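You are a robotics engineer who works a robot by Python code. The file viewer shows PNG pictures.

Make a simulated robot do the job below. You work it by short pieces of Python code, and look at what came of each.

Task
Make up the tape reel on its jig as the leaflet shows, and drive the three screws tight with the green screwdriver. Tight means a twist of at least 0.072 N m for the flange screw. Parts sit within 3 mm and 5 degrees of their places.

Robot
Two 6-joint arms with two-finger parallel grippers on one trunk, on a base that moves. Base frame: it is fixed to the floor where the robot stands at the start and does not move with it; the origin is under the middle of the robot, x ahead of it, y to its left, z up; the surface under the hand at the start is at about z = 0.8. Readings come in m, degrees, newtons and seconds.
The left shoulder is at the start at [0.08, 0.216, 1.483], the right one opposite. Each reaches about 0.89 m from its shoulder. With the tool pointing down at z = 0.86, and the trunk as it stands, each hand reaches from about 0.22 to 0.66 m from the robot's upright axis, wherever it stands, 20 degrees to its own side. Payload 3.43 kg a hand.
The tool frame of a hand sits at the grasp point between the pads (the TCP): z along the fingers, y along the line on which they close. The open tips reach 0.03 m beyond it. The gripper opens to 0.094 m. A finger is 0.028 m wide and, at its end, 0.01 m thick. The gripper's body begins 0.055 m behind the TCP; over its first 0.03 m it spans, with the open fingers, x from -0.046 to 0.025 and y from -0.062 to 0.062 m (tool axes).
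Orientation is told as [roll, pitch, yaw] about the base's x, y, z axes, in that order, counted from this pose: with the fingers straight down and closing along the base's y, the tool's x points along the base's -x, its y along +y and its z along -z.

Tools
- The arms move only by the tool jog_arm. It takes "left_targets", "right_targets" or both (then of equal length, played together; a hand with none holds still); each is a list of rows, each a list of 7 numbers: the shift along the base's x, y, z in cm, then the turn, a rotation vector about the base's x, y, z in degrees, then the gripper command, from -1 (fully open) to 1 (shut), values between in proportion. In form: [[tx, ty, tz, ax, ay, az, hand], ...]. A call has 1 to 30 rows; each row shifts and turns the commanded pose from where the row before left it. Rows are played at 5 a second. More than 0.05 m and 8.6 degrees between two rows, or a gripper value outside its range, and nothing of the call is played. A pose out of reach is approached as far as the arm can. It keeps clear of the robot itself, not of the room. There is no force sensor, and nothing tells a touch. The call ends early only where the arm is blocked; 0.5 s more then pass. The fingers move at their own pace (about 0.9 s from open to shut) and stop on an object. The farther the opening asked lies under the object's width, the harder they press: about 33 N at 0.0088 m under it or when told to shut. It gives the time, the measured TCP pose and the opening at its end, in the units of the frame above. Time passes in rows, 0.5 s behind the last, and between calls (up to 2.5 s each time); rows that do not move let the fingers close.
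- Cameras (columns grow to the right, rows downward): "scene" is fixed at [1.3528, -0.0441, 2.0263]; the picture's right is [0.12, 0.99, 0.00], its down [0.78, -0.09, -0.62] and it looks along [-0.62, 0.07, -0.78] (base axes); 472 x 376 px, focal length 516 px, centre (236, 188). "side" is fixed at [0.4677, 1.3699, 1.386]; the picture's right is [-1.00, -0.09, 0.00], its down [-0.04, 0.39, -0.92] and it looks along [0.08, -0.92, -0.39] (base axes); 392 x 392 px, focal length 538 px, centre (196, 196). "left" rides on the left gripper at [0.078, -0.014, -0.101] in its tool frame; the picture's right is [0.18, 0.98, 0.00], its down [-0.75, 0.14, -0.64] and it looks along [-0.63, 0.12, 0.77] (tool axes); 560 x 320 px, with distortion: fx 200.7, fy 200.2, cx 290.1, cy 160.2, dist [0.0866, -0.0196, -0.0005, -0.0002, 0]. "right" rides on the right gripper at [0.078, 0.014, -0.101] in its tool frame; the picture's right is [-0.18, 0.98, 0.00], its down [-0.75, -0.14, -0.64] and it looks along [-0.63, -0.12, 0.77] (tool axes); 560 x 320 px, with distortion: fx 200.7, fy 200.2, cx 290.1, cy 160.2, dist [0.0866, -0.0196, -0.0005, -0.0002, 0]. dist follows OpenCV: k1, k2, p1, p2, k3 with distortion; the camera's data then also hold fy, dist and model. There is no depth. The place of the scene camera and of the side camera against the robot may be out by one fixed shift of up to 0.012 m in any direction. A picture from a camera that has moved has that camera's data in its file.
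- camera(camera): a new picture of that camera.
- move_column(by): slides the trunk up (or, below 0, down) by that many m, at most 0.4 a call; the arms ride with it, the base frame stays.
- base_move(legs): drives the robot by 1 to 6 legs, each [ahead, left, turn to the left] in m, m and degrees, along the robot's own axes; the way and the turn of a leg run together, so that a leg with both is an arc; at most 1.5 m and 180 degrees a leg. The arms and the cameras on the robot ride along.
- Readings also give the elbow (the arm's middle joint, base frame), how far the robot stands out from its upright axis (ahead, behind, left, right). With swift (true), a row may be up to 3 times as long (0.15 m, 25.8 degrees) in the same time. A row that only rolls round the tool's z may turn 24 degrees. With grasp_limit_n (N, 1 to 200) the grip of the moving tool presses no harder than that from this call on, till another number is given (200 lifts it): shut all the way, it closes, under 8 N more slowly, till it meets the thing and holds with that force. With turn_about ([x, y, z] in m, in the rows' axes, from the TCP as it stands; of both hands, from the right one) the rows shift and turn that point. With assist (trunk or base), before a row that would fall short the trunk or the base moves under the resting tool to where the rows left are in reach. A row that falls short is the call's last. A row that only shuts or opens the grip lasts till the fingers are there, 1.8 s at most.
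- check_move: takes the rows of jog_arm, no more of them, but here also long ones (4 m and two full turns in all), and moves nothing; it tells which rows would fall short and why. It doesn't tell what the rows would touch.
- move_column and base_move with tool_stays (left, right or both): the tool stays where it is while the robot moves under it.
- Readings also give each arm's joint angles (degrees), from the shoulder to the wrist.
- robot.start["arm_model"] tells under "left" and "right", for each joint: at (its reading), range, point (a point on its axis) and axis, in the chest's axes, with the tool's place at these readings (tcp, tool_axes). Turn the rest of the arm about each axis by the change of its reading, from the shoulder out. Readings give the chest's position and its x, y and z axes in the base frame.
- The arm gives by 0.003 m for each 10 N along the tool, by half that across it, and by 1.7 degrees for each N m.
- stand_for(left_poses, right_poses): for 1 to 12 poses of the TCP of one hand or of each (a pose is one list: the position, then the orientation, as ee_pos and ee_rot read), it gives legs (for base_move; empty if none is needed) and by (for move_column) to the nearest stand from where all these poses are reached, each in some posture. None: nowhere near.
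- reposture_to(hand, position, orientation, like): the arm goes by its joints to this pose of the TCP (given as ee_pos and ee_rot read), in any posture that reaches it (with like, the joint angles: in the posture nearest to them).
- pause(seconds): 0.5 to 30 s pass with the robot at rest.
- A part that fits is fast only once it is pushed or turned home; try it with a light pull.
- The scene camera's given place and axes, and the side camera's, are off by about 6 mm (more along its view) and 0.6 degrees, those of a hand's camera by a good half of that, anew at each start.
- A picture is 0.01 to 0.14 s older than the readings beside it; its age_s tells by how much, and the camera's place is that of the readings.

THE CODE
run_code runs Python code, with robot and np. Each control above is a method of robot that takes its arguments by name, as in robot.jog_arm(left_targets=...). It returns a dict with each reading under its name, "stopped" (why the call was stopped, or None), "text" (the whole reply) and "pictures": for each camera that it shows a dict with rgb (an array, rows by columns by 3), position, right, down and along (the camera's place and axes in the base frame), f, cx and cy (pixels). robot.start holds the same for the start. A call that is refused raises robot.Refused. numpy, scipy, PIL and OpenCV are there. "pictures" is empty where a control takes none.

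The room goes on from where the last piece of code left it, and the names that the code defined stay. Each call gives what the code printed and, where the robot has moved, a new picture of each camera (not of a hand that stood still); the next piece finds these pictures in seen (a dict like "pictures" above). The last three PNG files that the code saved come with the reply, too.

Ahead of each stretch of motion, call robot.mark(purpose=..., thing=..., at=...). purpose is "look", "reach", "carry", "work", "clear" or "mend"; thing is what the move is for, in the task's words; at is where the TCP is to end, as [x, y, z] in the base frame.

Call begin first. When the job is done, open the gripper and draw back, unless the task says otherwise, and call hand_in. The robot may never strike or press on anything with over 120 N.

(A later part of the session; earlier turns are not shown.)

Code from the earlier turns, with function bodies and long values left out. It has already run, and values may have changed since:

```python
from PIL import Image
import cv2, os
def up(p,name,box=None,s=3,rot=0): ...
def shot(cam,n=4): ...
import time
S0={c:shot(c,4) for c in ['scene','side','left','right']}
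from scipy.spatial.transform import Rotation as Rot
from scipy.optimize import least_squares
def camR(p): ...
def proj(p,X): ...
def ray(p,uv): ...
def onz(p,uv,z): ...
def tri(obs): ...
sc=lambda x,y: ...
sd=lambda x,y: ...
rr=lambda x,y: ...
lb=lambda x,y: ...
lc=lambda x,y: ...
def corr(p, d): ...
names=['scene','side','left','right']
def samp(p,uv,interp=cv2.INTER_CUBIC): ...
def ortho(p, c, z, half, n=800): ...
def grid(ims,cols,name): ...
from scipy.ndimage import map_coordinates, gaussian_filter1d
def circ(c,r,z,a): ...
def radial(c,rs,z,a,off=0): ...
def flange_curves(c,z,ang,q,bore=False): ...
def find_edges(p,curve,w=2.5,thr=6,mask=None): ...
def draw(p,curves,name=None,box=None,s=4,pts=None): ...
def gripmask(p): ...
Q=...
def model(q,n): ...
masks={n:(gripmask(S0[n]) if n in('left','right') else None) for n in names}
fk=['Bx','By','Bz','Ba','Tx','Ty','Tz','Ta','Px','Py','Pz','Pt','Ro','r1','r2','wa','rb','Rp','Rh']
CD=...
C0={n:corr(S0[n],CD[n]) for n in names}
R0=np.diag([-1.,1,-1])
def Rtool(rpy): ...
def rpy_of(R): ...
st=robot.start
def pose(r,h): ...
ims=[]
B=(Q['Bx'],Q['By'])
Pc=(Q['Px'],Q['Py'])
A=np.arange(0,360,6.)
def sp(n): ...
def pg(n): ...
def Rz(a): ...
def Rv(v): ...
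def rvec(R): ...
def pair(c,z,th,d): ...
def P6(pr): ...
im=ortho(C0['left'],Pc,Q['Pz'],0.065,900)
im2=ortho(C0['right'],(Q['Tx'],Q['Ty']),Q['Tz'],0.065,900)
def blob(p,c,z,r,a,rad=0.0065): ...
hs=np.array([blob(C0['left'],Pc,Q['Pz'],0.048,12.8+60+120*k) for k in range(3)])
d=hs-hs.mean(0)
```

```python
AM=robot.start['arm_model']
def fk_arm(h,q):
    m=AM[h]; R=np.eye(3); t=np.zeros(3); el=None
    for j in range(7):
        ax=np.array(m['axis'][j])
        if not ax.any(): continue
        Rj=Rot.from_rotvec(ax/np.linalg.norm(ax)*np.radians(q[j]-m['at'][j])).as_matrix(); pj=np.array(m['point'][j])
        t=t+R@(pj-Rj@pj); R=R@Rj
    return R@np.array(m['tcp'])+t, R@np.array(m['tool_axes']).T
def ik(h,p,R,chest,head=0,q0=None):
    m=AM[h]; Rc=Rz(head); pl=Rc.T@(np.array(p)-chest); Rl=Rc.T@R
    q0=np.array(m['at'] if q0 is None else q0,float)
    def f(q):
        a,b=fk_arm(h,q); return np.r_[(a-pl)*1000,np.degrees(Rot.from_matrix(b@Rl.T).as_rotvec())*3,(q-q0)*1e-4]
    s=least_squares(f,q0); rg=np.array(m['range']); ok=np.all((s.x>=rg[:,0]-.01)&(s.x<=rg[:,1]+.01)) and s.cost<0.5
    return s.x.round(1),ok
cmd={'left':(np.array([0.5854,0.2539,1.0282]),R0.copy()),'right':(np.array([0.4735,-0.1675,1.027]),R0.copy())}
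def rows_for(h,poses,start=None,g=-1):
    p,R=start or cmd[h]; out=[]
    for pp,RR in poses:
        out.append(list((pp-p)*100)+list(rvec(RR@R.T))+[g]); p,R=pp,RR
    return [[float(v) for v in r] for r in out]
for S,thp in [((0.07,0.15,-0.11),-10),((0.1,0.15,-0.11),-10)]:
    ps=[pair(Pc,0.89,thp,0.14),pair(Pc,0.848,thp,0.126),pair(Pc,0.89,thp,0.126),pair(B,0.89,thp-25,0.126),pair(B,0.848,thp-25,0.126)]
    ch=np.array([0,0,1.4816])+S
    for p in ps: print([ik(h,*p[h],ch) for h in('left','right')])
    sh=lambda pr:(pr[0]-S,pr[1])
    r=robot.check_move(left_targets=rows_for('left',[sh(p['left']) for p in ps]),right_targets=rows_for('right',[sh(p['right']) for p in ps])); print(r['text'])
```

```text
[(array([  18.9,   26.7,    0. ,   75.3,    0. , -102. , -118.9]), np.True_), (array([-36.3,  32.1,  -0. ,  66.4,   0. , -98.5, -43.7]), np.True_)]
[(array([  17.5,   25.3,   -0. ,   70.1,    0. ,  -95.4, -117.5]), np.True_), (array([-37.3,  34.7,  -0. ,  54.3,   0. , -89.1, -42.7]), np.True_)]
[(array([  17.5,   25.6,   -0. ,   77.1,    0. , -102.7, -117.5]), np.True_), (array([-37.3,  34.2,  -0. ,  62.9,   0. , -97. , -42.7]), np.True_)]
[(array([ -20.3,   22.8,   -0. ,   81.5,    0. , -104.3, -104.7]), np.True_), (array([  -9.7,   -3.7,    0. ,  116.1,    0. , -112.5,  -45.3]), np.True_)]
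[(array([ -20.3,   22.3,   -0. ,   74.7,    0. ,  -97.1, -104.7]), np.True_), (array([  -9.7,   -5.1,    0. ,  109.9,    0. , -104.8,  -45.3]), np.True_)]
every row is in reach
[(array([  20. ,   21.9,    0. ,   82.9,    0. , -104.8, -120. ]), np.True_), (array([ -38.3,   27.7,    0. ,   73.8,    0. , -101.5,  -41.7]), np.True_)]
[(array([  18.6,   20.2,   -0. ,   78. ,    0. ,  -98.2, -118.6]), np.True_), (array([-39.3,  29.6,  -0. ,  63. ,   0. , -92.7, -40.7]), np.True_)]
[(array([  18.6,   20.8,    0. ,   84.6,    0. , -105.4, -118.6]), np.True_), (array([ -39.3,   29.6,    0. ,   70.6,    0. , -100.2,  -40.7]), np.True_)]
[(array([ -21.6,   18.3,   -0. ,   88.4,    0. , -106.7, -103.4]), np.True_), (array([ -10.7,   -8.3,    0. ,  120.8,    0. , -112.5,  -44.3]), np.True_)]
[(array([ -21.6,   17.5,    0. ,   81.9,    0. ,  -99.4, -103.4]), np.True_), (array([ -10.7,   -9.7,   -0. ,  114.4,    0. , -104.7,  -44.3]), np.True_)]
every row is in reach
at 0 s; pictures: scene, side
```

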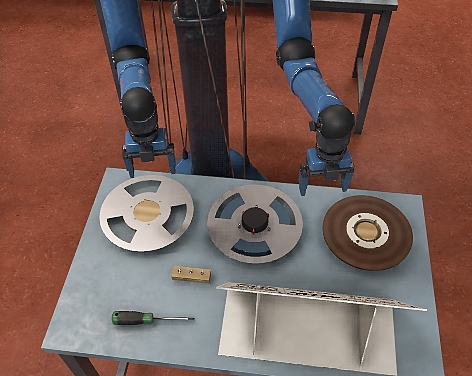

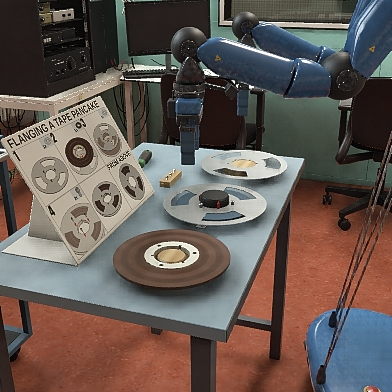

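```python
LOG=[]; VIEWS=[]
def note(r,pr=True):
    LOG.append(r); global last; last=r
    if pr:
        print('t',r.get('time'),'stopped',r.get('stopped'),'chest',r['chest position'],'base',r['robot x, y, heading'])
        for h in('left','right'):
            p,R=pose(r,h); print(h,p,r[h+'_ee_rot'],'open',r[h+'_opening'],'err mm',((p-cmd[h][0])*1000).round(1),rvec(R@cmd[h][1].T).round(1),r[h+'_joint angles'])
def view(tag,cams=('left','right'),n=3):
    V={c:shot(c,n) for c in cams}; V['tag']=tag; V['r']=last; V['cmd']={h:(cmd[h][0].copy(),cmd[h][1].copy()) for h in cmd}; VIEWS.append(V)
    for h in('left','right'):
        if h in V:
            p,R=pose(last,h); print(' cam in tool',h,(R.T@(V[h]['position']-p)*1000).round(1),'vs cmd',(cmd[h][1].T@(V[h]['position']-cmd[h][0])*1000).round(1))
    return V
last=robot.start
VIEWS.append(dict(S0,tag='start',r=last,cmd={h:(cmd[h][0].copy(),cmd[h][1].copy()) for h in cmd}))
robot.mark(purpose='reach',thing='tape pancake',at=[0.634,0.52,0.848])
r=robot.base_move(legs=[[0.065,0.14,0]])
for h in cmd: cmd[h]=(cmd[h][0]+[0.065,0.14,0],cmd[h][1])
note(r); V=view('base1')
r=robot.move_column(by=-0.10)
for h in cmd: cmd[h]=(cmd[h][0]+[0,0,-0.10],cmd[h][1])
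note(r); V=view('col1')
```

```text
t 2.0 stopped None chest [0.0677, 0.1446, 1.4819] base [0.0663, 0.1435, -0.0]
left [0.6524 0.3993 1.0282] [-0.1, 0.1, 0.0] open 0.0938 err mm [2.  5.4 0. ] [-0.1  0.1  0. ] [4.4, 26.1, 0.0, 81.4, 0.0, -107.6, -4.4]
right [ 0.5403 -0.0242  1.0272] [-0.2, -0.1, -0.1] open 0.0941 err mm [1.8 3.3 0.2] [-0.2 -0.1 -0.1] [-7.0, 8.9, 0.0, 106.4, 0.0, -115.1, 7.0]
 cam in tool left [  79.   -15.2 -101.5] vs cmd [  76.8   -9.6 -101.7]
 cam in tool right [  78.7   15.6 -100.6] vs cmd [  77.    19.4 -100.6]
t 3.8 stopped None chest [0.0664, 0.1413, 1.3834] base [0.0662, 0.1431, -0.0]
left [0.6514 0.3973 0.9299] [0.0, 0.0, 0.0] open 0.0938 err mm [1.  3.4 1.7] [0. 0. 0.] [4.4, 26.1, 0.0, 81.3, 0.0, -107.4, -4.4]
right [ 0.5393 -0.0244  0.9272] [-0.1, -0.1, -0.1] open 0.0941 err mm [0.8 3.1 0.2] [-0.1 -0.1 -0.1] [-7.0, 8.9, 0.0, 106.2, 0.0, -114.9, 7.0]
 cam in tool left [  78.3  -14.6 -101. ] vs cmd [  77.3  -11.2 -102.7]
 cam in tool right [  78.8   14.  -101.9] vs cmd [  78.2   17.4 -101.9]
at 4 s; pictures: scene, right, left, side
```

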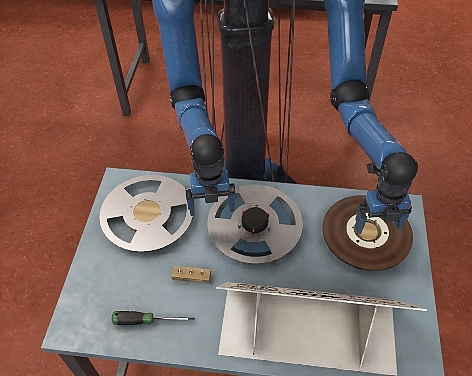

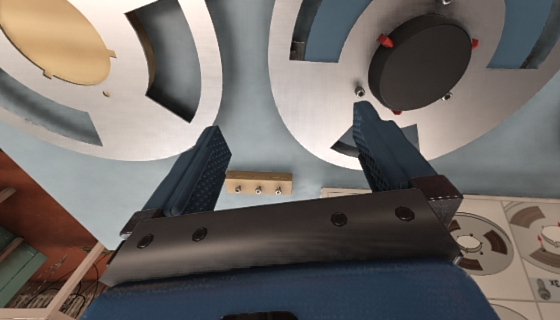

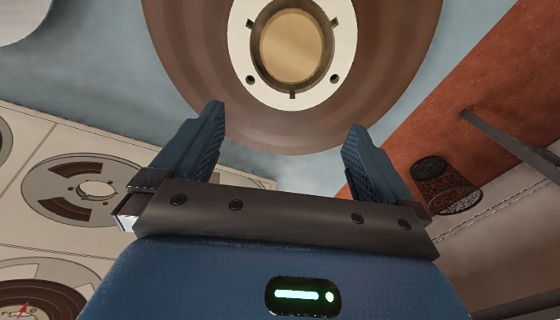

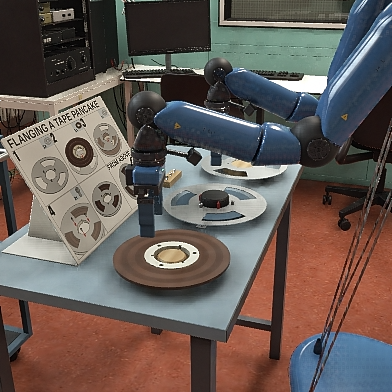

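```python
Q={k:float(v) for k,v in Q.items()}; Q['Pa']=11.35
MASK={}
for h in('left','right'):
    m=np.zeros((320,560),np.uint8)
    poly={'left':[(222,97),(206,96),(195,115),(184,116),(147,165),(128,176),(112,215),(128,240),(70,320),(480,320),(442,255),(436,215),(418,197),(386,147),(376,142),(364,121),(349,121),(337,152),(346,190),(215,178),(229,136)],
          'right':[(220,121),(203,123),(190,146),(180,150),(145,207),(126,215),(100,285),(75,320),(505,320),(466,255),(462,195),(452,172),(436,172),(418,122),(400,121),(392,121),(381,119),(369,98),(351,99),(349,140),(366,188),(218,208),(236,154)]}[h]
    cv2.fillPoly(m,[np.array(poly,np.int32)],1); MASK[h]=cv2.dilate(m,np.ones((5,5),np.uint8))>0
def far_arc(c,cp,half=80,st=4.):
    a0=np.degrees(np.arctan2(c[1]-cp[1],c[0]-cp[0])); return round(a0/20)*20+np.arange(-half,half+1,st)
def cv_B(q,p): return flange_curves((q['Bx'],q['By']),q['Bz'],q['Ba'],q)
def cv_T(q,p): return flange_curves((q['Tx'],q['Ty']),q['Tz'],q['Ta'],q,True)
def cv_P(q,p):
    c=(q['Px'],q['Py']); cp=p['position']
    cs=[circ(c,q['Rh'],q['Pz'],np.arange(0,360,8.))]+[circ(c,q['rb'],q['Pz'],q['Pa']+120*k+np.linspace(12,108,12)) for k in range(3)]
    cs+=[circ(c,0.0043,q['Pz'],np.arange(0,360,30.))*0+circ(circ(c,q['rs'],0,[q['Pa']+60+120*k])[0],q['rho'],q['Pz'],np.arange(0,360,30.)) for k in range(3)] if 'dist' in p else []
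    inside=np.hypot(cp[0]-0.612,cp[1]-0.394)<0.12
    cs+=[circ(c,q['Rp'],q['Pt'],np.arange(0,360,4.) if inside else far_arc((0.612,0.394),cp))]
    return cs
Q['rs']=0.048;Q['rho']=0.0043
OBS=[]  # (picture, camera, state id, [curve functions], mask)
V0,V1,V2=VIEWS
OBS+=[(V0['scene'],'scene',None,[cv_B,cv_T,cv_P],None),(V0['side'],'side',None,[cv_B,cv_T,cv_P],None)]
for i,V in enumerate(VIEWS):
    OBS+=[(V['left'],'left',i,[cv_B,cv_P],MASK['left']),(V['right'],'right',i,[cv_B,cv_T],MASK['right'])]
SN={}
def camfix(p,n,cd,sn=None):
    c=corr(p,cd)
    if sn is not None:
        c['position']=c['position']+sn[:3]; M=camR(c)@Rot.from_rotvec(sn[3:]).as_matrix().T; c['right'],c['down'],c['along']=M
    return c
def bundle(OBS,fk,pri={},ws=(3,2,1.5),cams=names,extra=None,sp_=0.0008,sr_=0.08):
    for w in ws:
        E=[]
        for k,(p,n,sid,fs,m) in enumerate(OBS):
            c=camfix(p,n,CD[n],SN.get((n,sid)))
            E.append([find_edges(c,cu,w,8,m) for fn in fs for cu in fn(Q,p)])
        sk=[(n,sid) for p,n,sid,fs,m in OBS if sid is not None]; sk=list(dict.fromkeys(sk))
        nc=6*len(cams); ns=6*len(sk)
        def f(x):
            q=dict(Q); q.update(zip(fk,x[nc+ns:])); r=[]
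            cd=dict(CD); cd.update({n:x[6*i:6*i+6] for i,n in enumerate(cams)}); sn={k:x[nc+6*i:nc+6*i+6] for i,k in enumerate(sk)}
            for (p,n,sid,fs,m),Ek in zip(OBS,E):
                c=camfix(p,n,cd[n],sn.get((n,sid))); cus=[cu for fn in fs for cu in fn(q,p)]
                X=[cu[e[0]] for cu,e in zip(cus,Ek)]
                r.append(((proj(c,np.concatenate(X))-np.concatenate([e[1] for e in Ek]))*np.concatenate([e[2] for e in Ek])).sum(1)/(1.0 if sid is None else 0.5))
            k0=sum(map(len,r))
            for n in cams:
                sp,sr=(0.008,np.radians(.6)) if n in('scene','side') else (0.003,np.radians(.35))
                r+=[cd[n][:3]/sp,cd[n][3:]/sr]
            for k in sk: r+=[sn[k][:3]/sp_,sn[k][3:]/np.radians(sr_)]
            r.append([(q[k]-v)/sg for k,(v,sg) in pri.items()])
            if extra: r.append(extra(q,cd,sn))
            r=np.concatenate(r); e=r[:k0]; r[:k0]=np.sign(e)*np.sqrt(np.log1p(e*e))
            return r
        x0=np.r_[np.concatenate([CD[n] for n in cams]) if cams else [],np.concatenate([SN.get(k,np.zeros(6)) for k in sk]) if sk else [],[Q[k] for k in fk]]
        s=least_squares(f,x0,x_scale='jac',max_nfev=15)
        Q.update(zip(fk,map(float,s.x[nc+ns:]))); CD.update({n:s.x[6*i:6*i+6].copy() for i,n in enumerate(cams)}); SN.update({k:s.x[nc+6*i:nc+6*i+6].copy() for i,k in enumerate(sk)})
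    sd_=np.sqrt(np.diag(np.linalg.pinv(s.jac.T@s.jac)))
    print('n',len(s.fun),'med',np.median(np.abs(s.fun)).round(3))
    print({k:(round(Q[k],4),round(float(e),4)) for k,e in zip(fk,sd_[nc+ns:])})
    for n in cams: print(n,(CD[n][:3]*1000).round(1),np.degrees(CD[n][3:]).round(2))
    for k in sk: print(k,(SN[k][:3]*1000).round(1),np.degrees(SN[k][3:]).round(2))
fk=['Bx','By','Bz','Ba','Tx','Ty','Tz','Ta','Px','Py','Pz','Pt','Pa','Ro','r1','r2','wa','rb','Rp','Rh','rs','rho']
t=time.time(); bundle(OBS,fk); print(time.time()-t)
c=camfix(V2['left'],'left',CD['left'],SN[('left',2)]); draw(c,cv_P(Q,c)+cv_B(Q,c),'a.png',(0,0,560,200),3)
c=camfix(V2['right'],'right',CD['right'],SN[('right',2)]); draw(c,cv_T(Q,c)+cv_B(Q,c),'b.png',(0,0,560,200),3);
up(V2['right'],'c.png',(215,160,305,205),16)
```

```text
n 2289 med 0.14
{'Bx': (0.5397, 0.0021), 'By': (0.0918, 0.0021), 'Bz': (0.8191, 0.0023), 'Ba': (-13.7159, 0.1562), 'Tx': (0.4661, 0.0023), 'Ty': (-0.209, 0.0024), 'Tz': (0.8211, 0.0023), 'Ta': (-53.6831, 0.1599), 'Px': (0.6131, 0.0021), 'Py': (0.393, 0.0021), 'Pz': (0.8297, 0.0023), 'Pt': (0.8272, 0.0023), 'Pa': (11.2362, 0.1955), 'Ro': (0.1334, 0.0004), 'r1': (0.0678, 0.0002), 'r2': (0.1136, 0.0003), 'wa': (29.8841, 0.0334), 'rb': (0.0381, 0.0001), 'Rp': (0.1223, 0.0005), 'Rh': (0.0572, 0.0002), 'rs': (0.0481, 0.0002), 'rho': (0.0044, 0.0001)}
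scene [-2.9  4.2  8.3] [-0.21 -0.48  0.26]
side [-7.4  3.5  0.8] [-0.33  0.19  0.31]
left [-0.5  1.  -5.4] [0.04 0.25 0.23]
right [ 1.5 -0.7  3.3] [ 0.22  0.16 -0.27]
('left', 0) [ 0.  -0.5  0.3] [ 0.02  0.01 -0.03]
('right', 0) [-0.3 -0.  -0.1] [0.01 0.05 0.04]
('left', 1) [ 0.1  0.4 -0.1] [ 0.03 -0.   -0.01]
('right', 1) [0.1 0.1 0.3] [-0.   -0.02 -0.01]
('left', 2) [-0.3  0.   0.1] [-0.03  0.    0.04]
('right', 2) [ 0.4  0.  -0.5] [-0.01 -0.02 -0.02]
25.129457712173462
at 4 s; pictures: a.png, b.png, c.png
```

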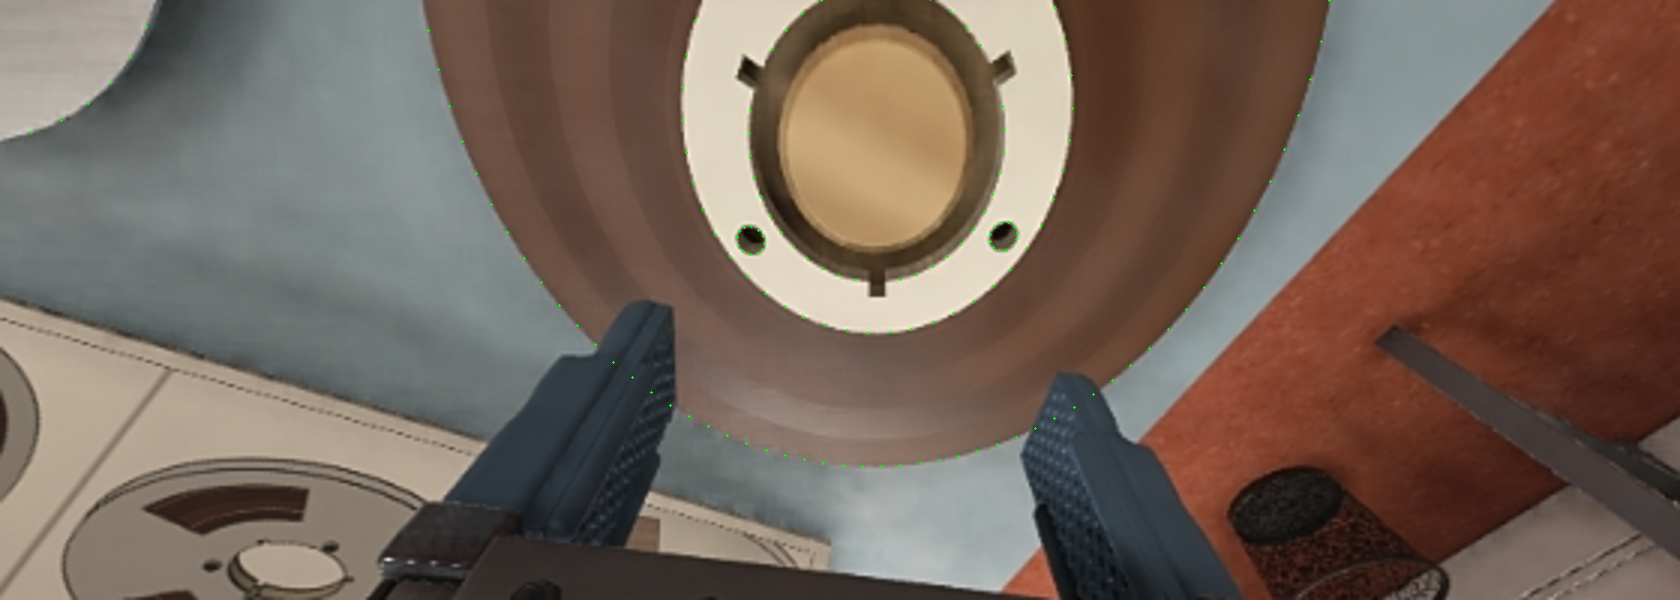

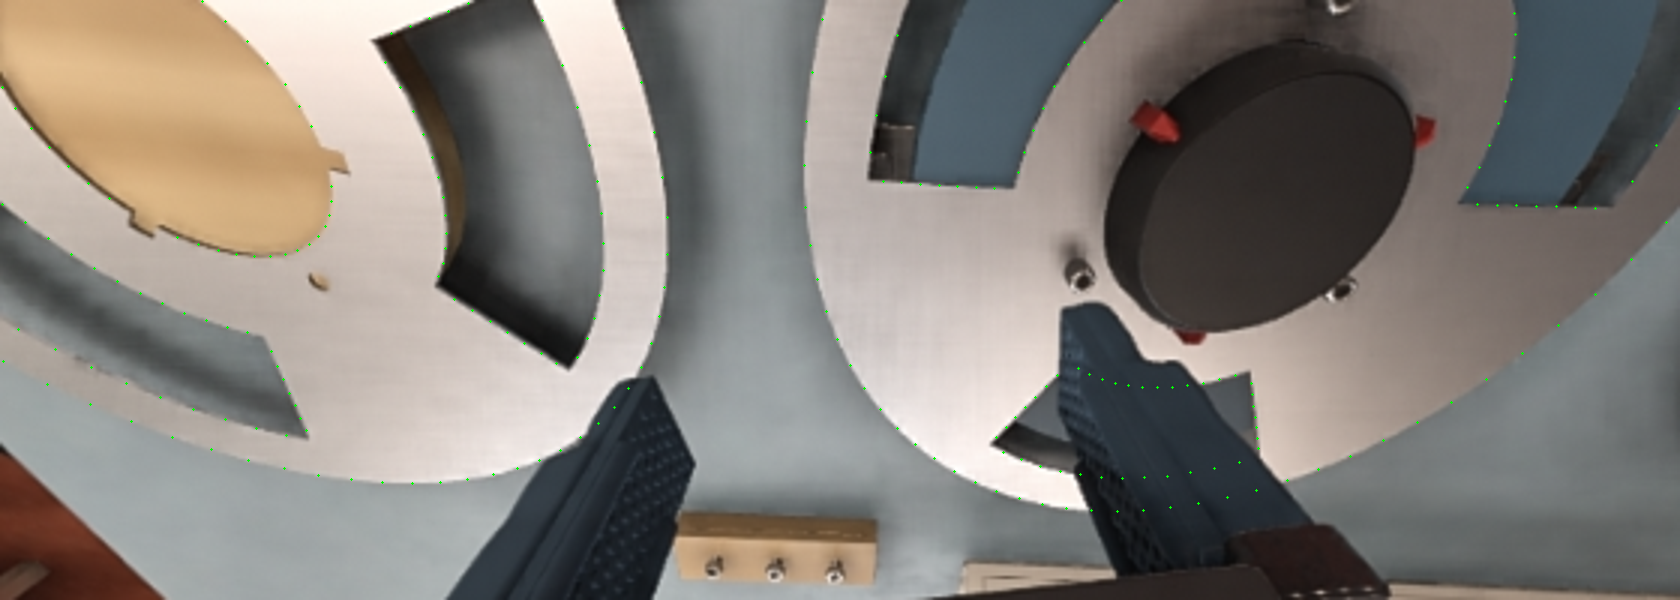

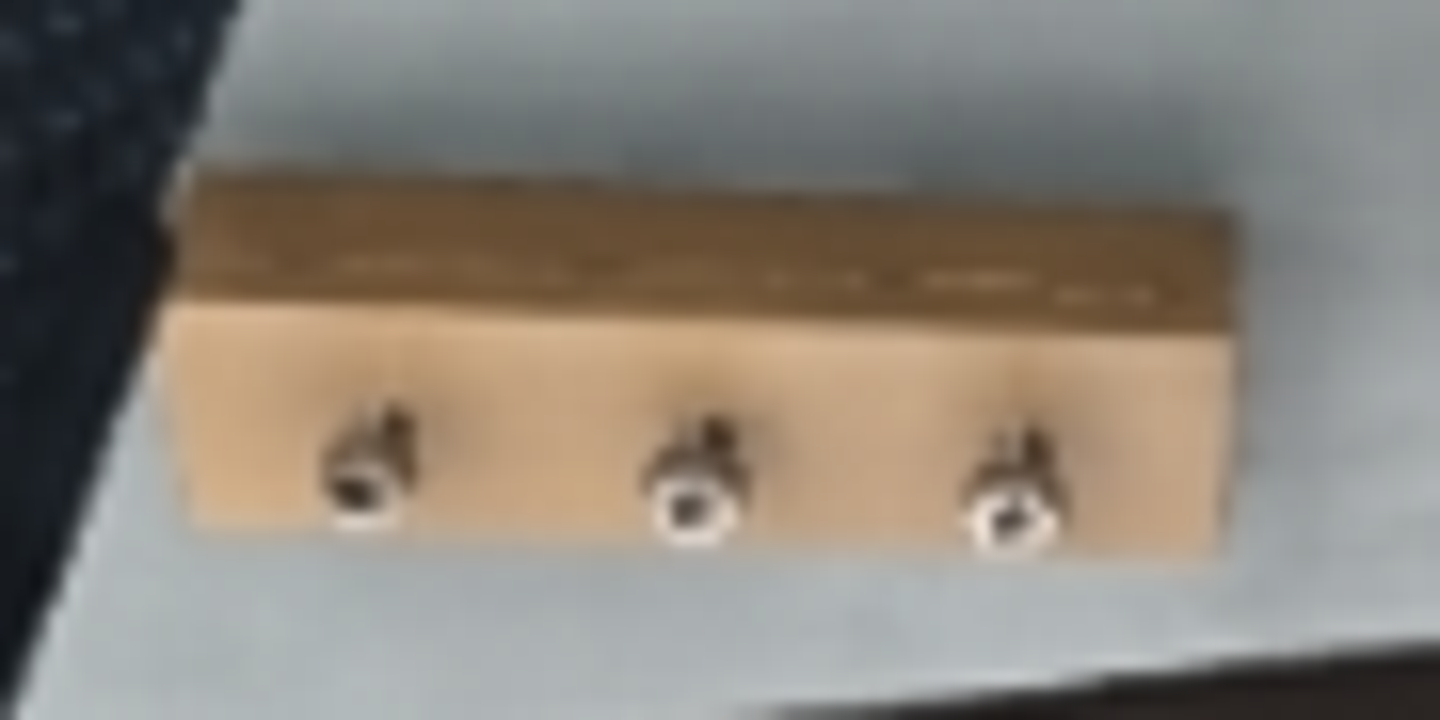

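```python
for h in cmd: cmd[h]=(cmd[h][0]+[0.0013,0.0035,0.0005],cmd[h][1])
grip={'left':-1.,'right':-1.}
def ease(n,e=0.3):
    # trapezoid speed profile, n rows
    t=np.linspace(0,1,2001); v=np.minimum(1,np.minimum(t,1-t)/e) if e>0 else np.ones_like(t); s=np.cumsum(v); s=(s-s[0])/(s[-1]-s[0])
    return np.interp(np.arange(1,n+1)/n,t,s)
def lerp(a,b,s): return (a[0]+(b[0]-a[0])*s, Rv(rvec(b[1]@a[1].T)*s)@a[1])
def line(a,b,n,e=0.3): return [lerp(a,b,s) for s in ease(n,e)]
def play(paths,grips={},check=False,pr=True,**kw):
    args={}
    for h,ps in paths.items():
        rows=rows_for(h,ps); g=grips.get(h,grip[h]); g=np.broadcast_to(g,len(rows))
        for r_,gg in zip(rows,g): r_[6]=float(gg)
        args[h+'_targets']=rows
    if check:
        r=robot.check_move(**args,**kw); print(r['text'], {h:(np.round(max(np.linalg.norm(x[:3]) for x in a),2),np.round(max(np.linalg.norm(x[3:6]) for x in a),2)) for h,a in args.items()}); return r
    r=robot.jog_arm(**args,**kw)
    for h,ps in paths.items():
        cmd[h]=(ps[-1][0].copy(),ps[-1][1].copy()); grip[h]=args[h+'_targets'][-1][6]
    if r['stopped']: print('STOPPED',r['text'])
    note(r,pr); return r
Pc=(Q['Px'],Q['Py']); B=(Q['Bx'],Q['By'])
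tg=pair(Pc,0.868,-10,0.136)
paths={}
for h in cmd:
    ss=ease(16,0.25); ps=[lerp(cmd[h],tg[h],s) for s in ss]
    paths[h]=[(np.r_[p[:2],cmd[h][0][2]+(0.868-cmd[h][0][2])*s**2.5],R) for (p,R),s in zip(ps,ss)]
r=play(paths,check=True)
if 'every row is in reach' in r['text']:
    robot.mark(purpose='reach',thing='tape pancake',at=[float(v) for v in pair(Pc,0.848,-10,0.124)['left'][0]])
    play(paths); V3=view('prepan')
```

```text
every row is in reach {'left_targets': (np.float64(1.41), np.float64(8.33)), 'right_targets': (np.float64(2.55), np.float64(6.67))}
t 7.5 stopped None chest [0.0665, 0.1409, 1.3834] base [0.0661, 0.1431, -0.0]
left [0.6349 0.5262 0.869 ] [-0.1, 0.0, -99.8] open 0.0938 err mm [-1.8 -0.8  1. ] [0.  0.1 0.2] [19.0, 27.2, 0.0, 68.4, 0.0, -95.8, -118.9]
right [0.588  0.2579 0.8672] [0.2, -0.2, 80.0] open 0.0941 err mm [-1.5 -1.2 -0.8] [0.2 0.2 0. ] [-36.8, 34.3, 0.0, 56.4, 0.2, -90.6, -43.2]
 cam in tool left [ 77.9 -15.6 -99.5] vs cmd [  76.8  -17.3 -100.5]
 cam in tool right [  76.3   14.5 -100.8] vs cmd [ 78.   15.4 -99.8]
at 7 s; pictures: scene, right, left, side
```

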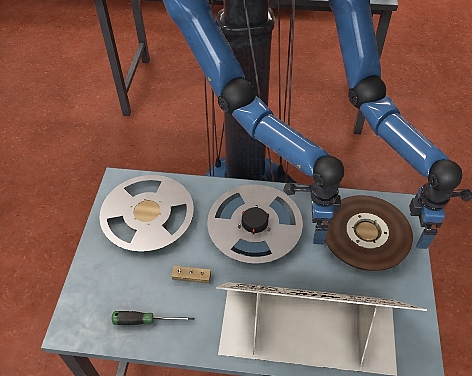

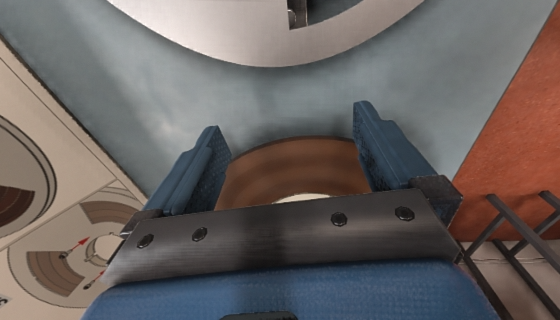

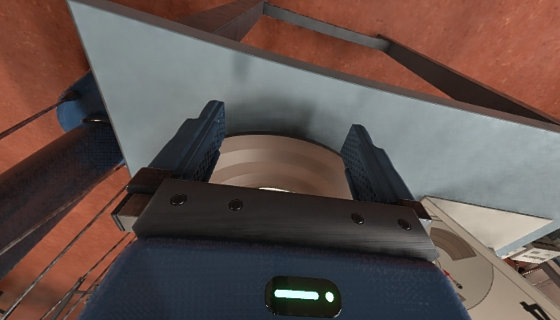

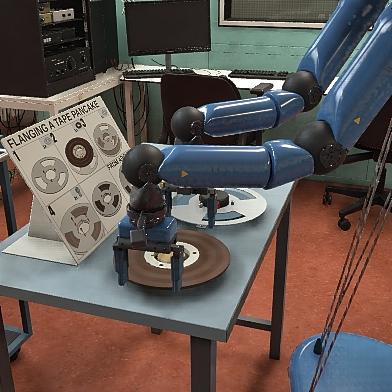

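```python
V=V3; ims=[]
for h,boxes in [('left',[(195,92,240,147),(330,115,375,170)]),('right',[(195,115,240,170),(340,92,385,147)])]:
    for b in boxes:
        a=np.array(Image.fromarray(V1[h]['rgb'] if h=='right' else V[h]['rgb']).crop(b).resize((450,550),Image.BICUBIC)); ims.append(np.clip(a*1.5,0,255).astype(np.uint8))
grid(ims,4,'a.png')
def near(q,p):
    c=(q['Px'],q['Py']); a0=80 if p['position'][1]>0.4 else -100
    return [circ(c,q['Rp'],q['Pt'],a0+np.arange(-20,21,2.)),circ(c,q['Rp'],q['Pt']-0.00635,a0+np.arange(-20,21,2.)),circ(c,q['Rh'],q['Pz'],a0+np.arange(-20,21,4.))]
grid([draw(corr(V[h],CD[h]),near(Q,V[h])+cv_B(Q,0),None,(180,110,400,210),7.5) for h in('left','right')],1,'b.png')
```

```text
at 7 s; pictures: a.png, b.png
```

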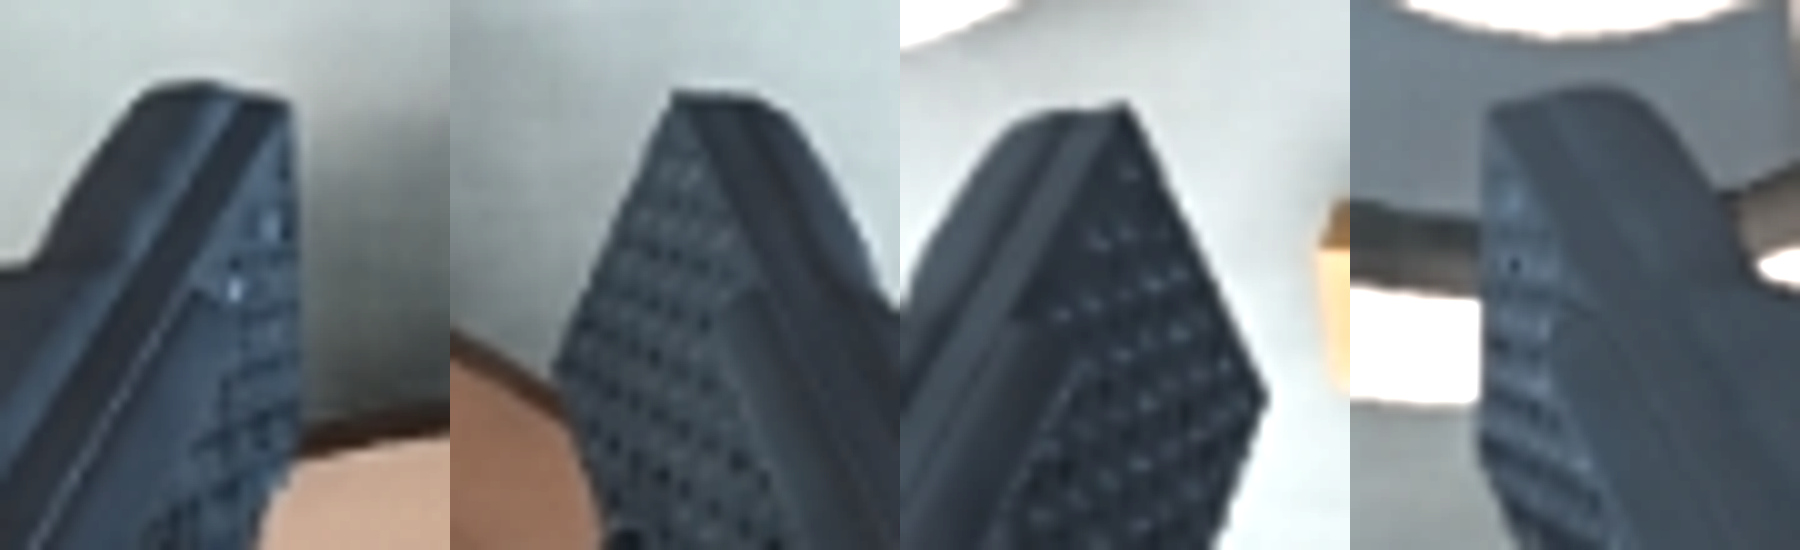

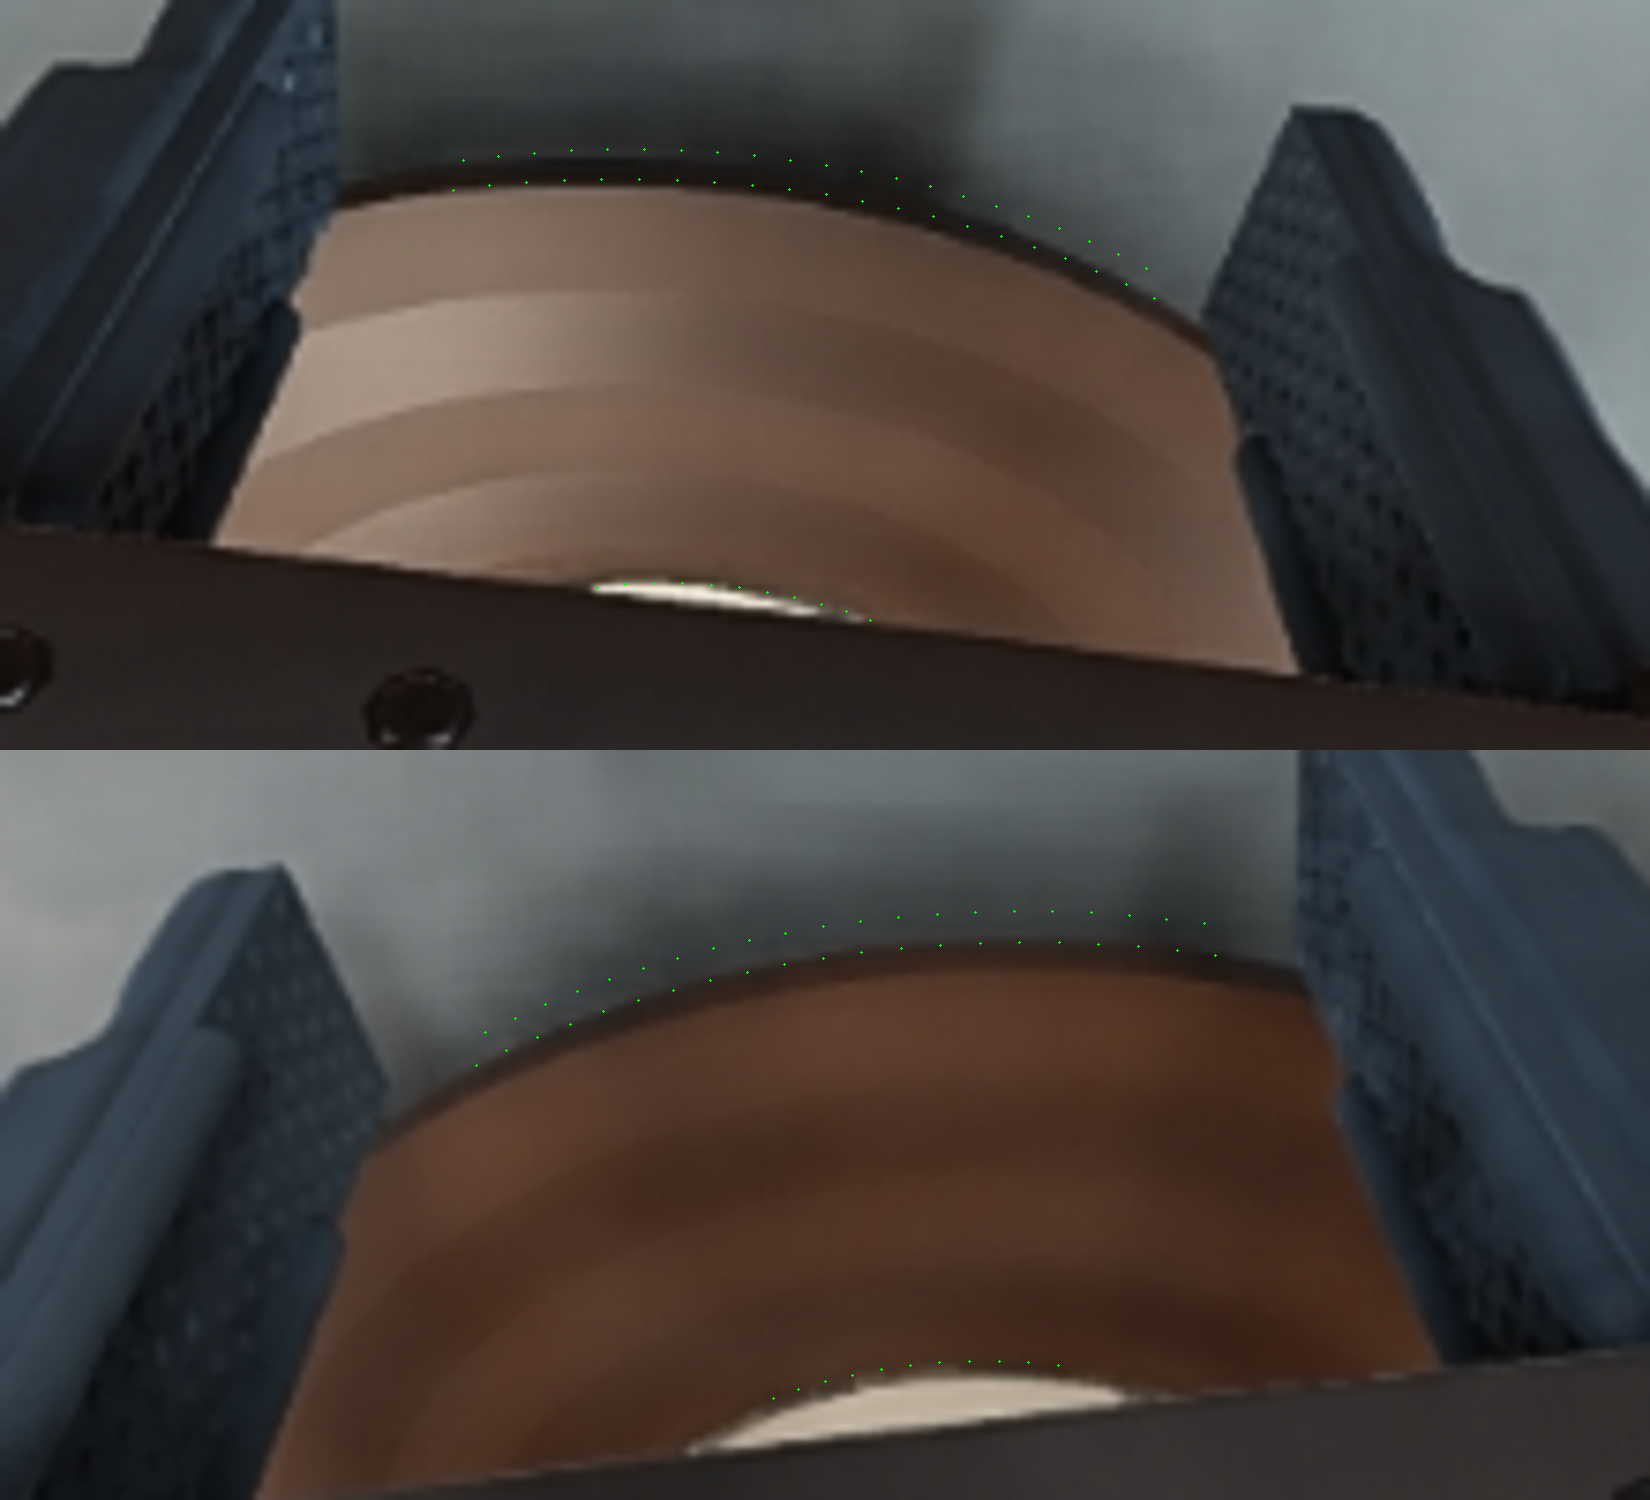

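```python
def nomcam(h):
    s_=1 if h=='left' else -1
    p={k:S0[h][k] for k in('f','fy','cx','cy','dist')}
    p.update(position=np.array([0.0783,-s_*0.0143,-0.1012]),right=np.array([s_*0.1845,0.9828,0]),down=np.array([-0.752,s_*0.1412,-0.6438]),along=np.array([-0.6328,s_*0.1188,0.7652]))
    return p
NC={h:nomcam(h) for h in('left','right')}
FT={'left':[((1,-1),(224.2,102.3),.4),((-1,-1),(225.5,135),1.2),((1,1),(352.2,124.1),.4),((-1,1),(340.2,152.5),.6)],
    'right':[((1,-1),(217.7,125.0),.4),((-1,-1),(232.0,154.7),.4),((1,1),(353.4,102.7),.4),((-1,1),(353.0,136.5),1.)]}
Q.update(fx=0.014,fw=0.047,fz=0.03)
def ftres(q,cd,sn):
    r=[]
    for h in FT:
        c=corr(NC[h],cd[h])
        for (sx,sy),uv,sg in FT[h]: r+=list((proj(c,[sx*q['fx'],sy*q['fw'],q['fz']])-uv)/sg)
    return np.array(r)
def nearP(q,p): return near(q,p)[:1]+near(q,p)[2:]
SN[('right',3)]=np.array([0,-0.0028,0,0,0,0.])*0
Qs=dict(Q)
OBS3=OBS+[(V3['left'],'left',3,[nearP],MASK['left']),(V3['right'],'right',3,[nearP,cv_B],MASK['right'])]
# seed from fingertips first
pri={'fx':(0.014,.0004),'fw':(0.047,.0005),'fz':(0.03,.0005),'Ro':(0.1334,.0002)}
bundle(OBS,fk+['fx','fw','fz'],pri,ws=(2,),extra=ftres)
print(ftres(Q,CD,SN).round(1))
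grid([draw(corr(V[h],CD[h]),near(Q,V[h])+cv_B(Q,0),None,(140,0,420,210),3) for h in('left','right')],2,'b.png')
```

```text
n 2303 med 0.14
{'Bx': (0.5393, 0.0008), 'By': (0.0929, 0.0004), 'Bz': (0.818, 0.0012), 'Ba': (-13.6994, 0.0929), 'Tx': (0.4658, 0.0009), 'Ty': (-0.2078, 0.0006), 'Tz': (0.8201, 0.0013), 'Ta': (-53.6669, 0.0993), 'Px': (0.6126, 0.0008), 'Py': (0.3942, 0.0005), 'Pz': (0.8286, 0.0013), 'Pt': (0.8261, 0.0014), 'Pa': (11.2508, 0.1462), 'Ro': (0.1334, 0.0002), 'r1': (0.0678, 0.0001), 'r2': (0.1136, 0.0001), 'wa': (29.8834, 0.0334), 'rb': (0.0381, 0.0001), 'Rp': (0.1223, 0.0004), 'Rh': (0.0572, 0.0001), 'rs': (0.0481, 0.0001), 'rho': (0.0044, 0.0001), 'fx': (0.0137, 0.0002), 'fw': (0.0473, 0.0004), 'fz': (0.0299, 0.0005)}
scene [-2.   4.3  9.4] [-0.22 -0.48  0.25]
side [-6.9  4.8  0.3] [-0.33  0.18  0.28]
left [ 0.7  0.2 -4.7] [0.05 0.26 0.22]
right [ 2.5 -1.8  3.8] [ 0.21  0.17 -0.29]
('left', 0) [ 0.  -0.5  0.3] [ 0.01  0.01 -0.03]
('right', 0) [-0.3 -0.1 -0. ] [0.01 0.05 0.04]
('left', 1) [ 0.1  0.4 -0.1] [ 0.03 -0.   -0.01]
('right', 1) [0.1 0.1 0.3] [ 0.   -0.02 -0.01]
('left', 2) [-0.4  0.   0.1] [-0.03  0.    0.04]
('right', 2) [ 0.4  0.  -0.4] [-0.01 -0.02 -0.02]
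[ 0.1  0.1 -0.2  0.1  0.4  0.1 -0.7 -0.4  0.2  0.1 -0.   0.1  0.1 -0.5 -0.6  0.6]
at 7 s; pictures: b.png
```

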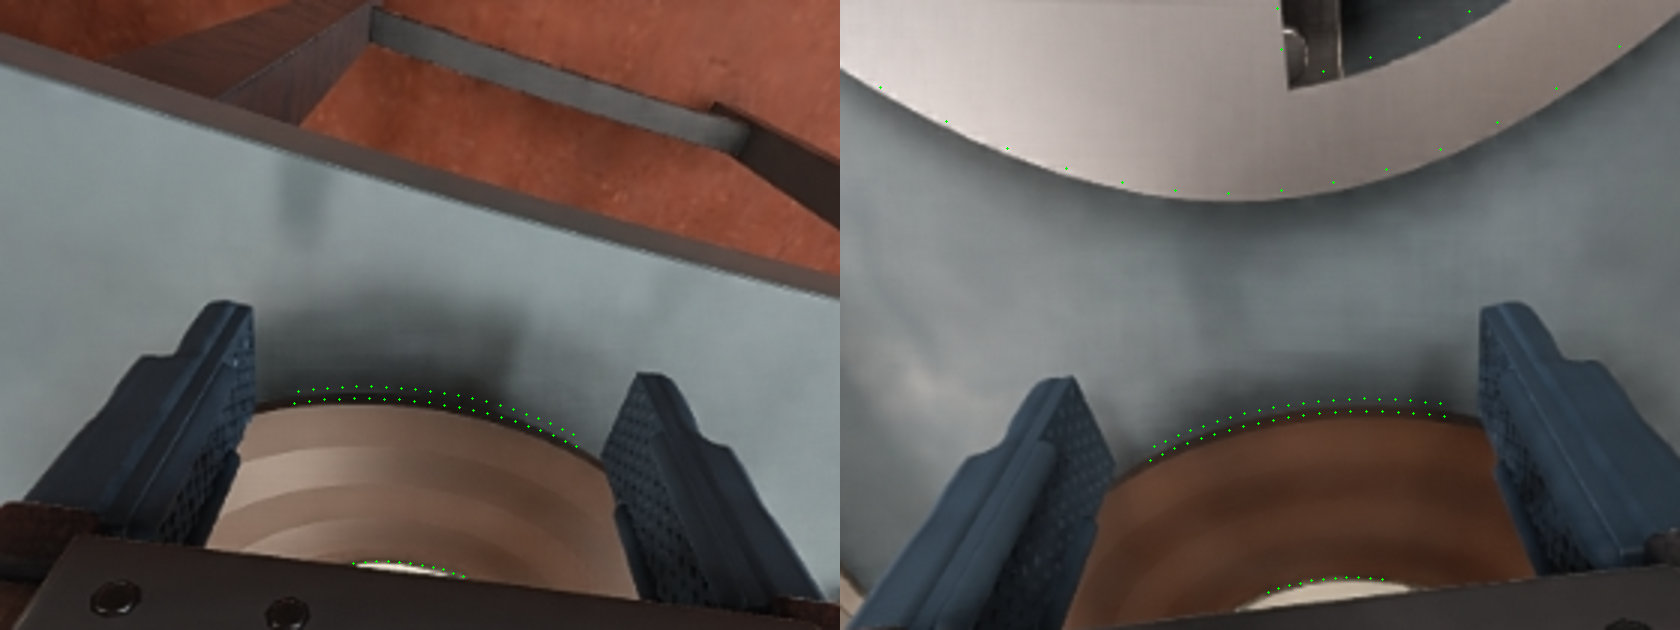

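```python
def nearP(q,p):
    n_=near(q,p); return [n_[0],n_[2]]
for h in('left','right'):
    M=camR(V3[h]); SN[(h,3)]=np.r_[M[1]*-0.0017,0,0,0]
OBS=OBS+[(V3['left'],'left',3,[nearP],MASK['left']),(V3['right'],'right',3,[nearP,cv_B],MASK['right'])]
bundle(OBS,fk+['fx','fw','fz'],pri,ws=(1.5,1.5),extra=ftres)
print(ftres(Q,CD,SN).round(1))
grid([draw(camfix(V[h],h,CD[h],SN[(h,3)]),near(Q,V[h])+cv_B(Q,0),None,(140,0,420,210),3) for h in('left','right')],2,'b.png')
```

```text
n 2387 med 0.139
{'Bx': (0.5384, 0.0005), 'By': (0.0931, 0.0004), 'Bz': (0.8195, 0.0009), 'Ba': (-13.6896, 0.085), 'Tx': (0.4649, 0.0007), 'Ty': (-0.2075, 0.0005), 'Tz': (0.8215, 0.0009), 'Ta': (-53.6506, 0.0921), 'Px': (0.6115, 0.0005), 'Py': (0.3942, 0.0004), 'Pz': (0.8303, 0.0009), 'Pt': (0.828, 0.0009), 'Pa': (11.2742, 0.1414), 'Ro': (0.1333, 0.0001), 'r1': (0.0678, 0.0001), 'r2': (0.1136, 0.0001), 'wa': (29.8882, 0.0328), 'rb': (0.0381, 0.0001), 'Rp': (0.122, 0.0002), 'Rh': (0.0572, 0.0001), 'rs': (0.0481, 0.0001), 'rho': (0.0044, 0.0001), 'fx': (0.0138, 0.0002), 'fw': (0.0478, 0.0003), 'fz': (0.03, 0.0005)}
scene [-1.6  3.4  9.7] [-0.19 -0.49  0.22]
side [-5.3  3.3  0.4] [-0.34  0.15  0.31]
left [ 0.7  0.3 -6.3] [0.05 0.28 0.21]
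right [ 2.5 -1.6  2.2] [ 0.22  0.19 -0.3 ]
('left', 0) [-0.1 -0.3  0.3] [ 0.02  0.01 -0.04]
('right', 0) [-0.2 -0.  -0.1] [0.01 0.05 0.04]
('left', 1) [-0.   0.5 -0.2] [ 0.03  0.   -0.01]
('right', 1) [0.1 0.1 0.3] [-0.   -0.02 -0.01]
('left', 2) [-0.5  0.1  0.2] [-0.02  0.    0.05]
('right', 2) [ 0.5  0.1 -0.4] [-0.01 -0.02 -0.02]
('left', 3) [ 0.6  0.3 -0.2] [ 0.01 -0.01  0.02]
('right', 3) [-0.4 -0.8  0.2] [-0.02  0.01  0.01]
[-0.1  0.1 -0.2  0.1  0.2  0.2 -0.9 -0.3  0.3  0.1  0.1  0.2 -0.2 -0.3 -0.7  0.6]
at 7 s; pictures: b.png
```

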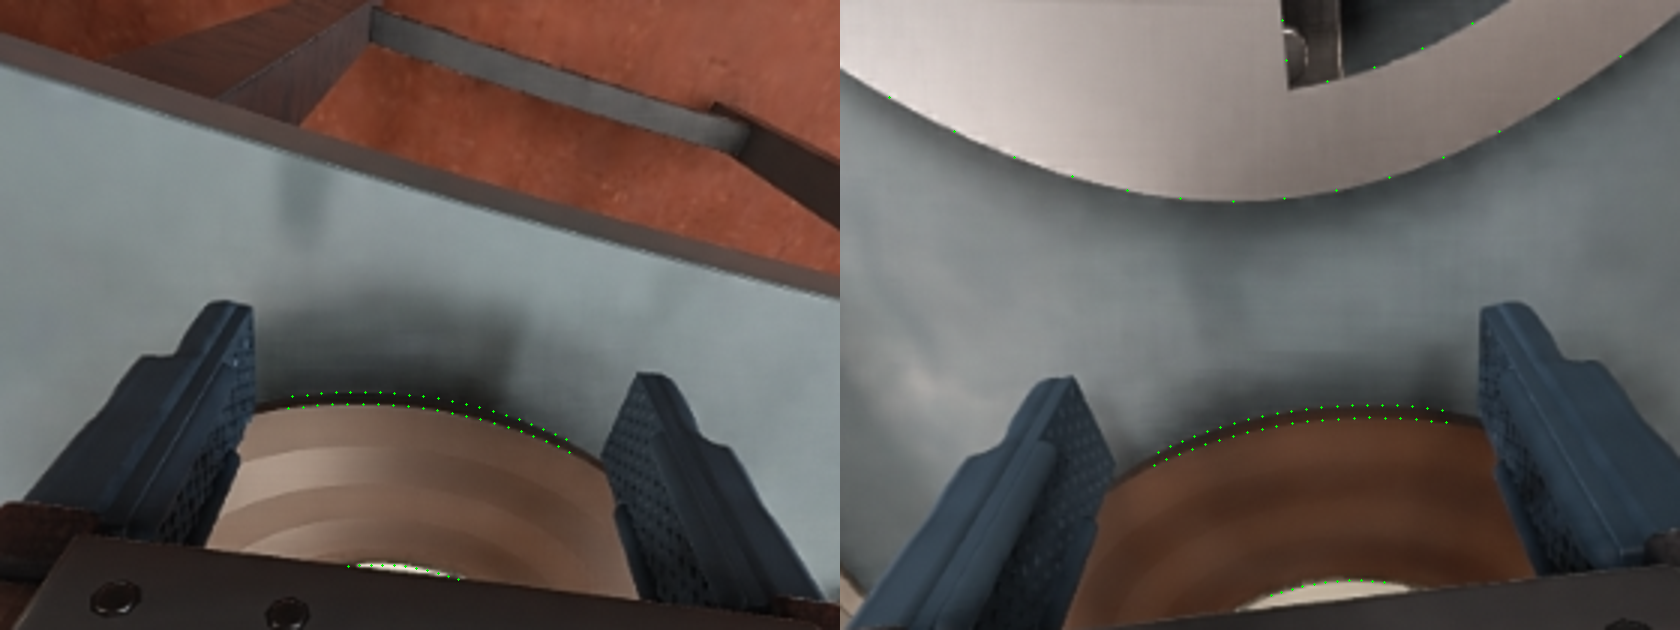

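```python
for h in cmd: cmd[h]=(cmd[h][0]+[-0.0017,-0.0008,0.0],cmd[h][1])
Pc=(Q['Px'],Q['Py']); B=(Q['Bx'],Q['By'])
seq=[(0.865,0.1355),(0.859,0.1345),(0.853,0.133),(0.8495,0.1305),(0.8485,0.128),(0.8485,0.126),(0.8485,0.1243),(0.8485,0.123)]
paths={h:[pair(Pc,z,-10,d)[h] for z,d in seq] for h in cmd}
play(paths); V4=view('pangrip')
def tcp_cam(p,h):
    Rt=camR(p).T@camR(NC[h]); return p['position']-Rt@NC[h]['position'],Rt
def showerr(V):
    for h in('left','right'):
        if h in V:
            p,R=tcp_cam(V[h],h); print(h,'tcp from cam - cmd',((p-cmd[h][0])*1000).round(1),rvec(R@cmd[h][1].T).round(2))
showerr(V4)
grid([draw(corr(V4[h],CD[h]),near(Q,V4[h]),None,(180,90,400,210),7.5) for h in('left','right')],1,'b.png')
```

```text
t 9.2 stopped None chest [0.0665, 0.1413, 1.3835] base [0.0662, 0.1432, -0.0]
left [0.633  0.5189 0.8505] [0.0, 0.5, -100.0] open 0.0938 err mm [0.1 3.6 2. ] [ 0.5 -0.1  0. ] [18.0, 26.4, 0.0, 66.5, -0.4, -92.6, -118.0]
right [0.5918 0.2696 0.8476] [0.3, 0.3, 80.1] open 0.0941 err mm [ 1.6 -3.5 -0.9] [-0.2  0.3  0.1] [-37.6, 37.7, 0.0, 46.8, 0.0, -84.8, -42.6]
 cam in tool left [ 77.5 -14.8 -99.9] vs cmd [  80.1  -15.3 -102.6]
 cam in tool right [ 76.5  14.7 -99.7] vs cmd [ 79.1  11.8 -99.3]
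left tcp from cam - cmd [-0.7  3.1  0.5] [ 0.62 -0.    0.02]
right tcp from cam - cmd [ 1.7 -1.9 -2.6] [-0.43  0.23  0.2 ]
at 9 s; pictures: scene, right, left, side, b.png
```

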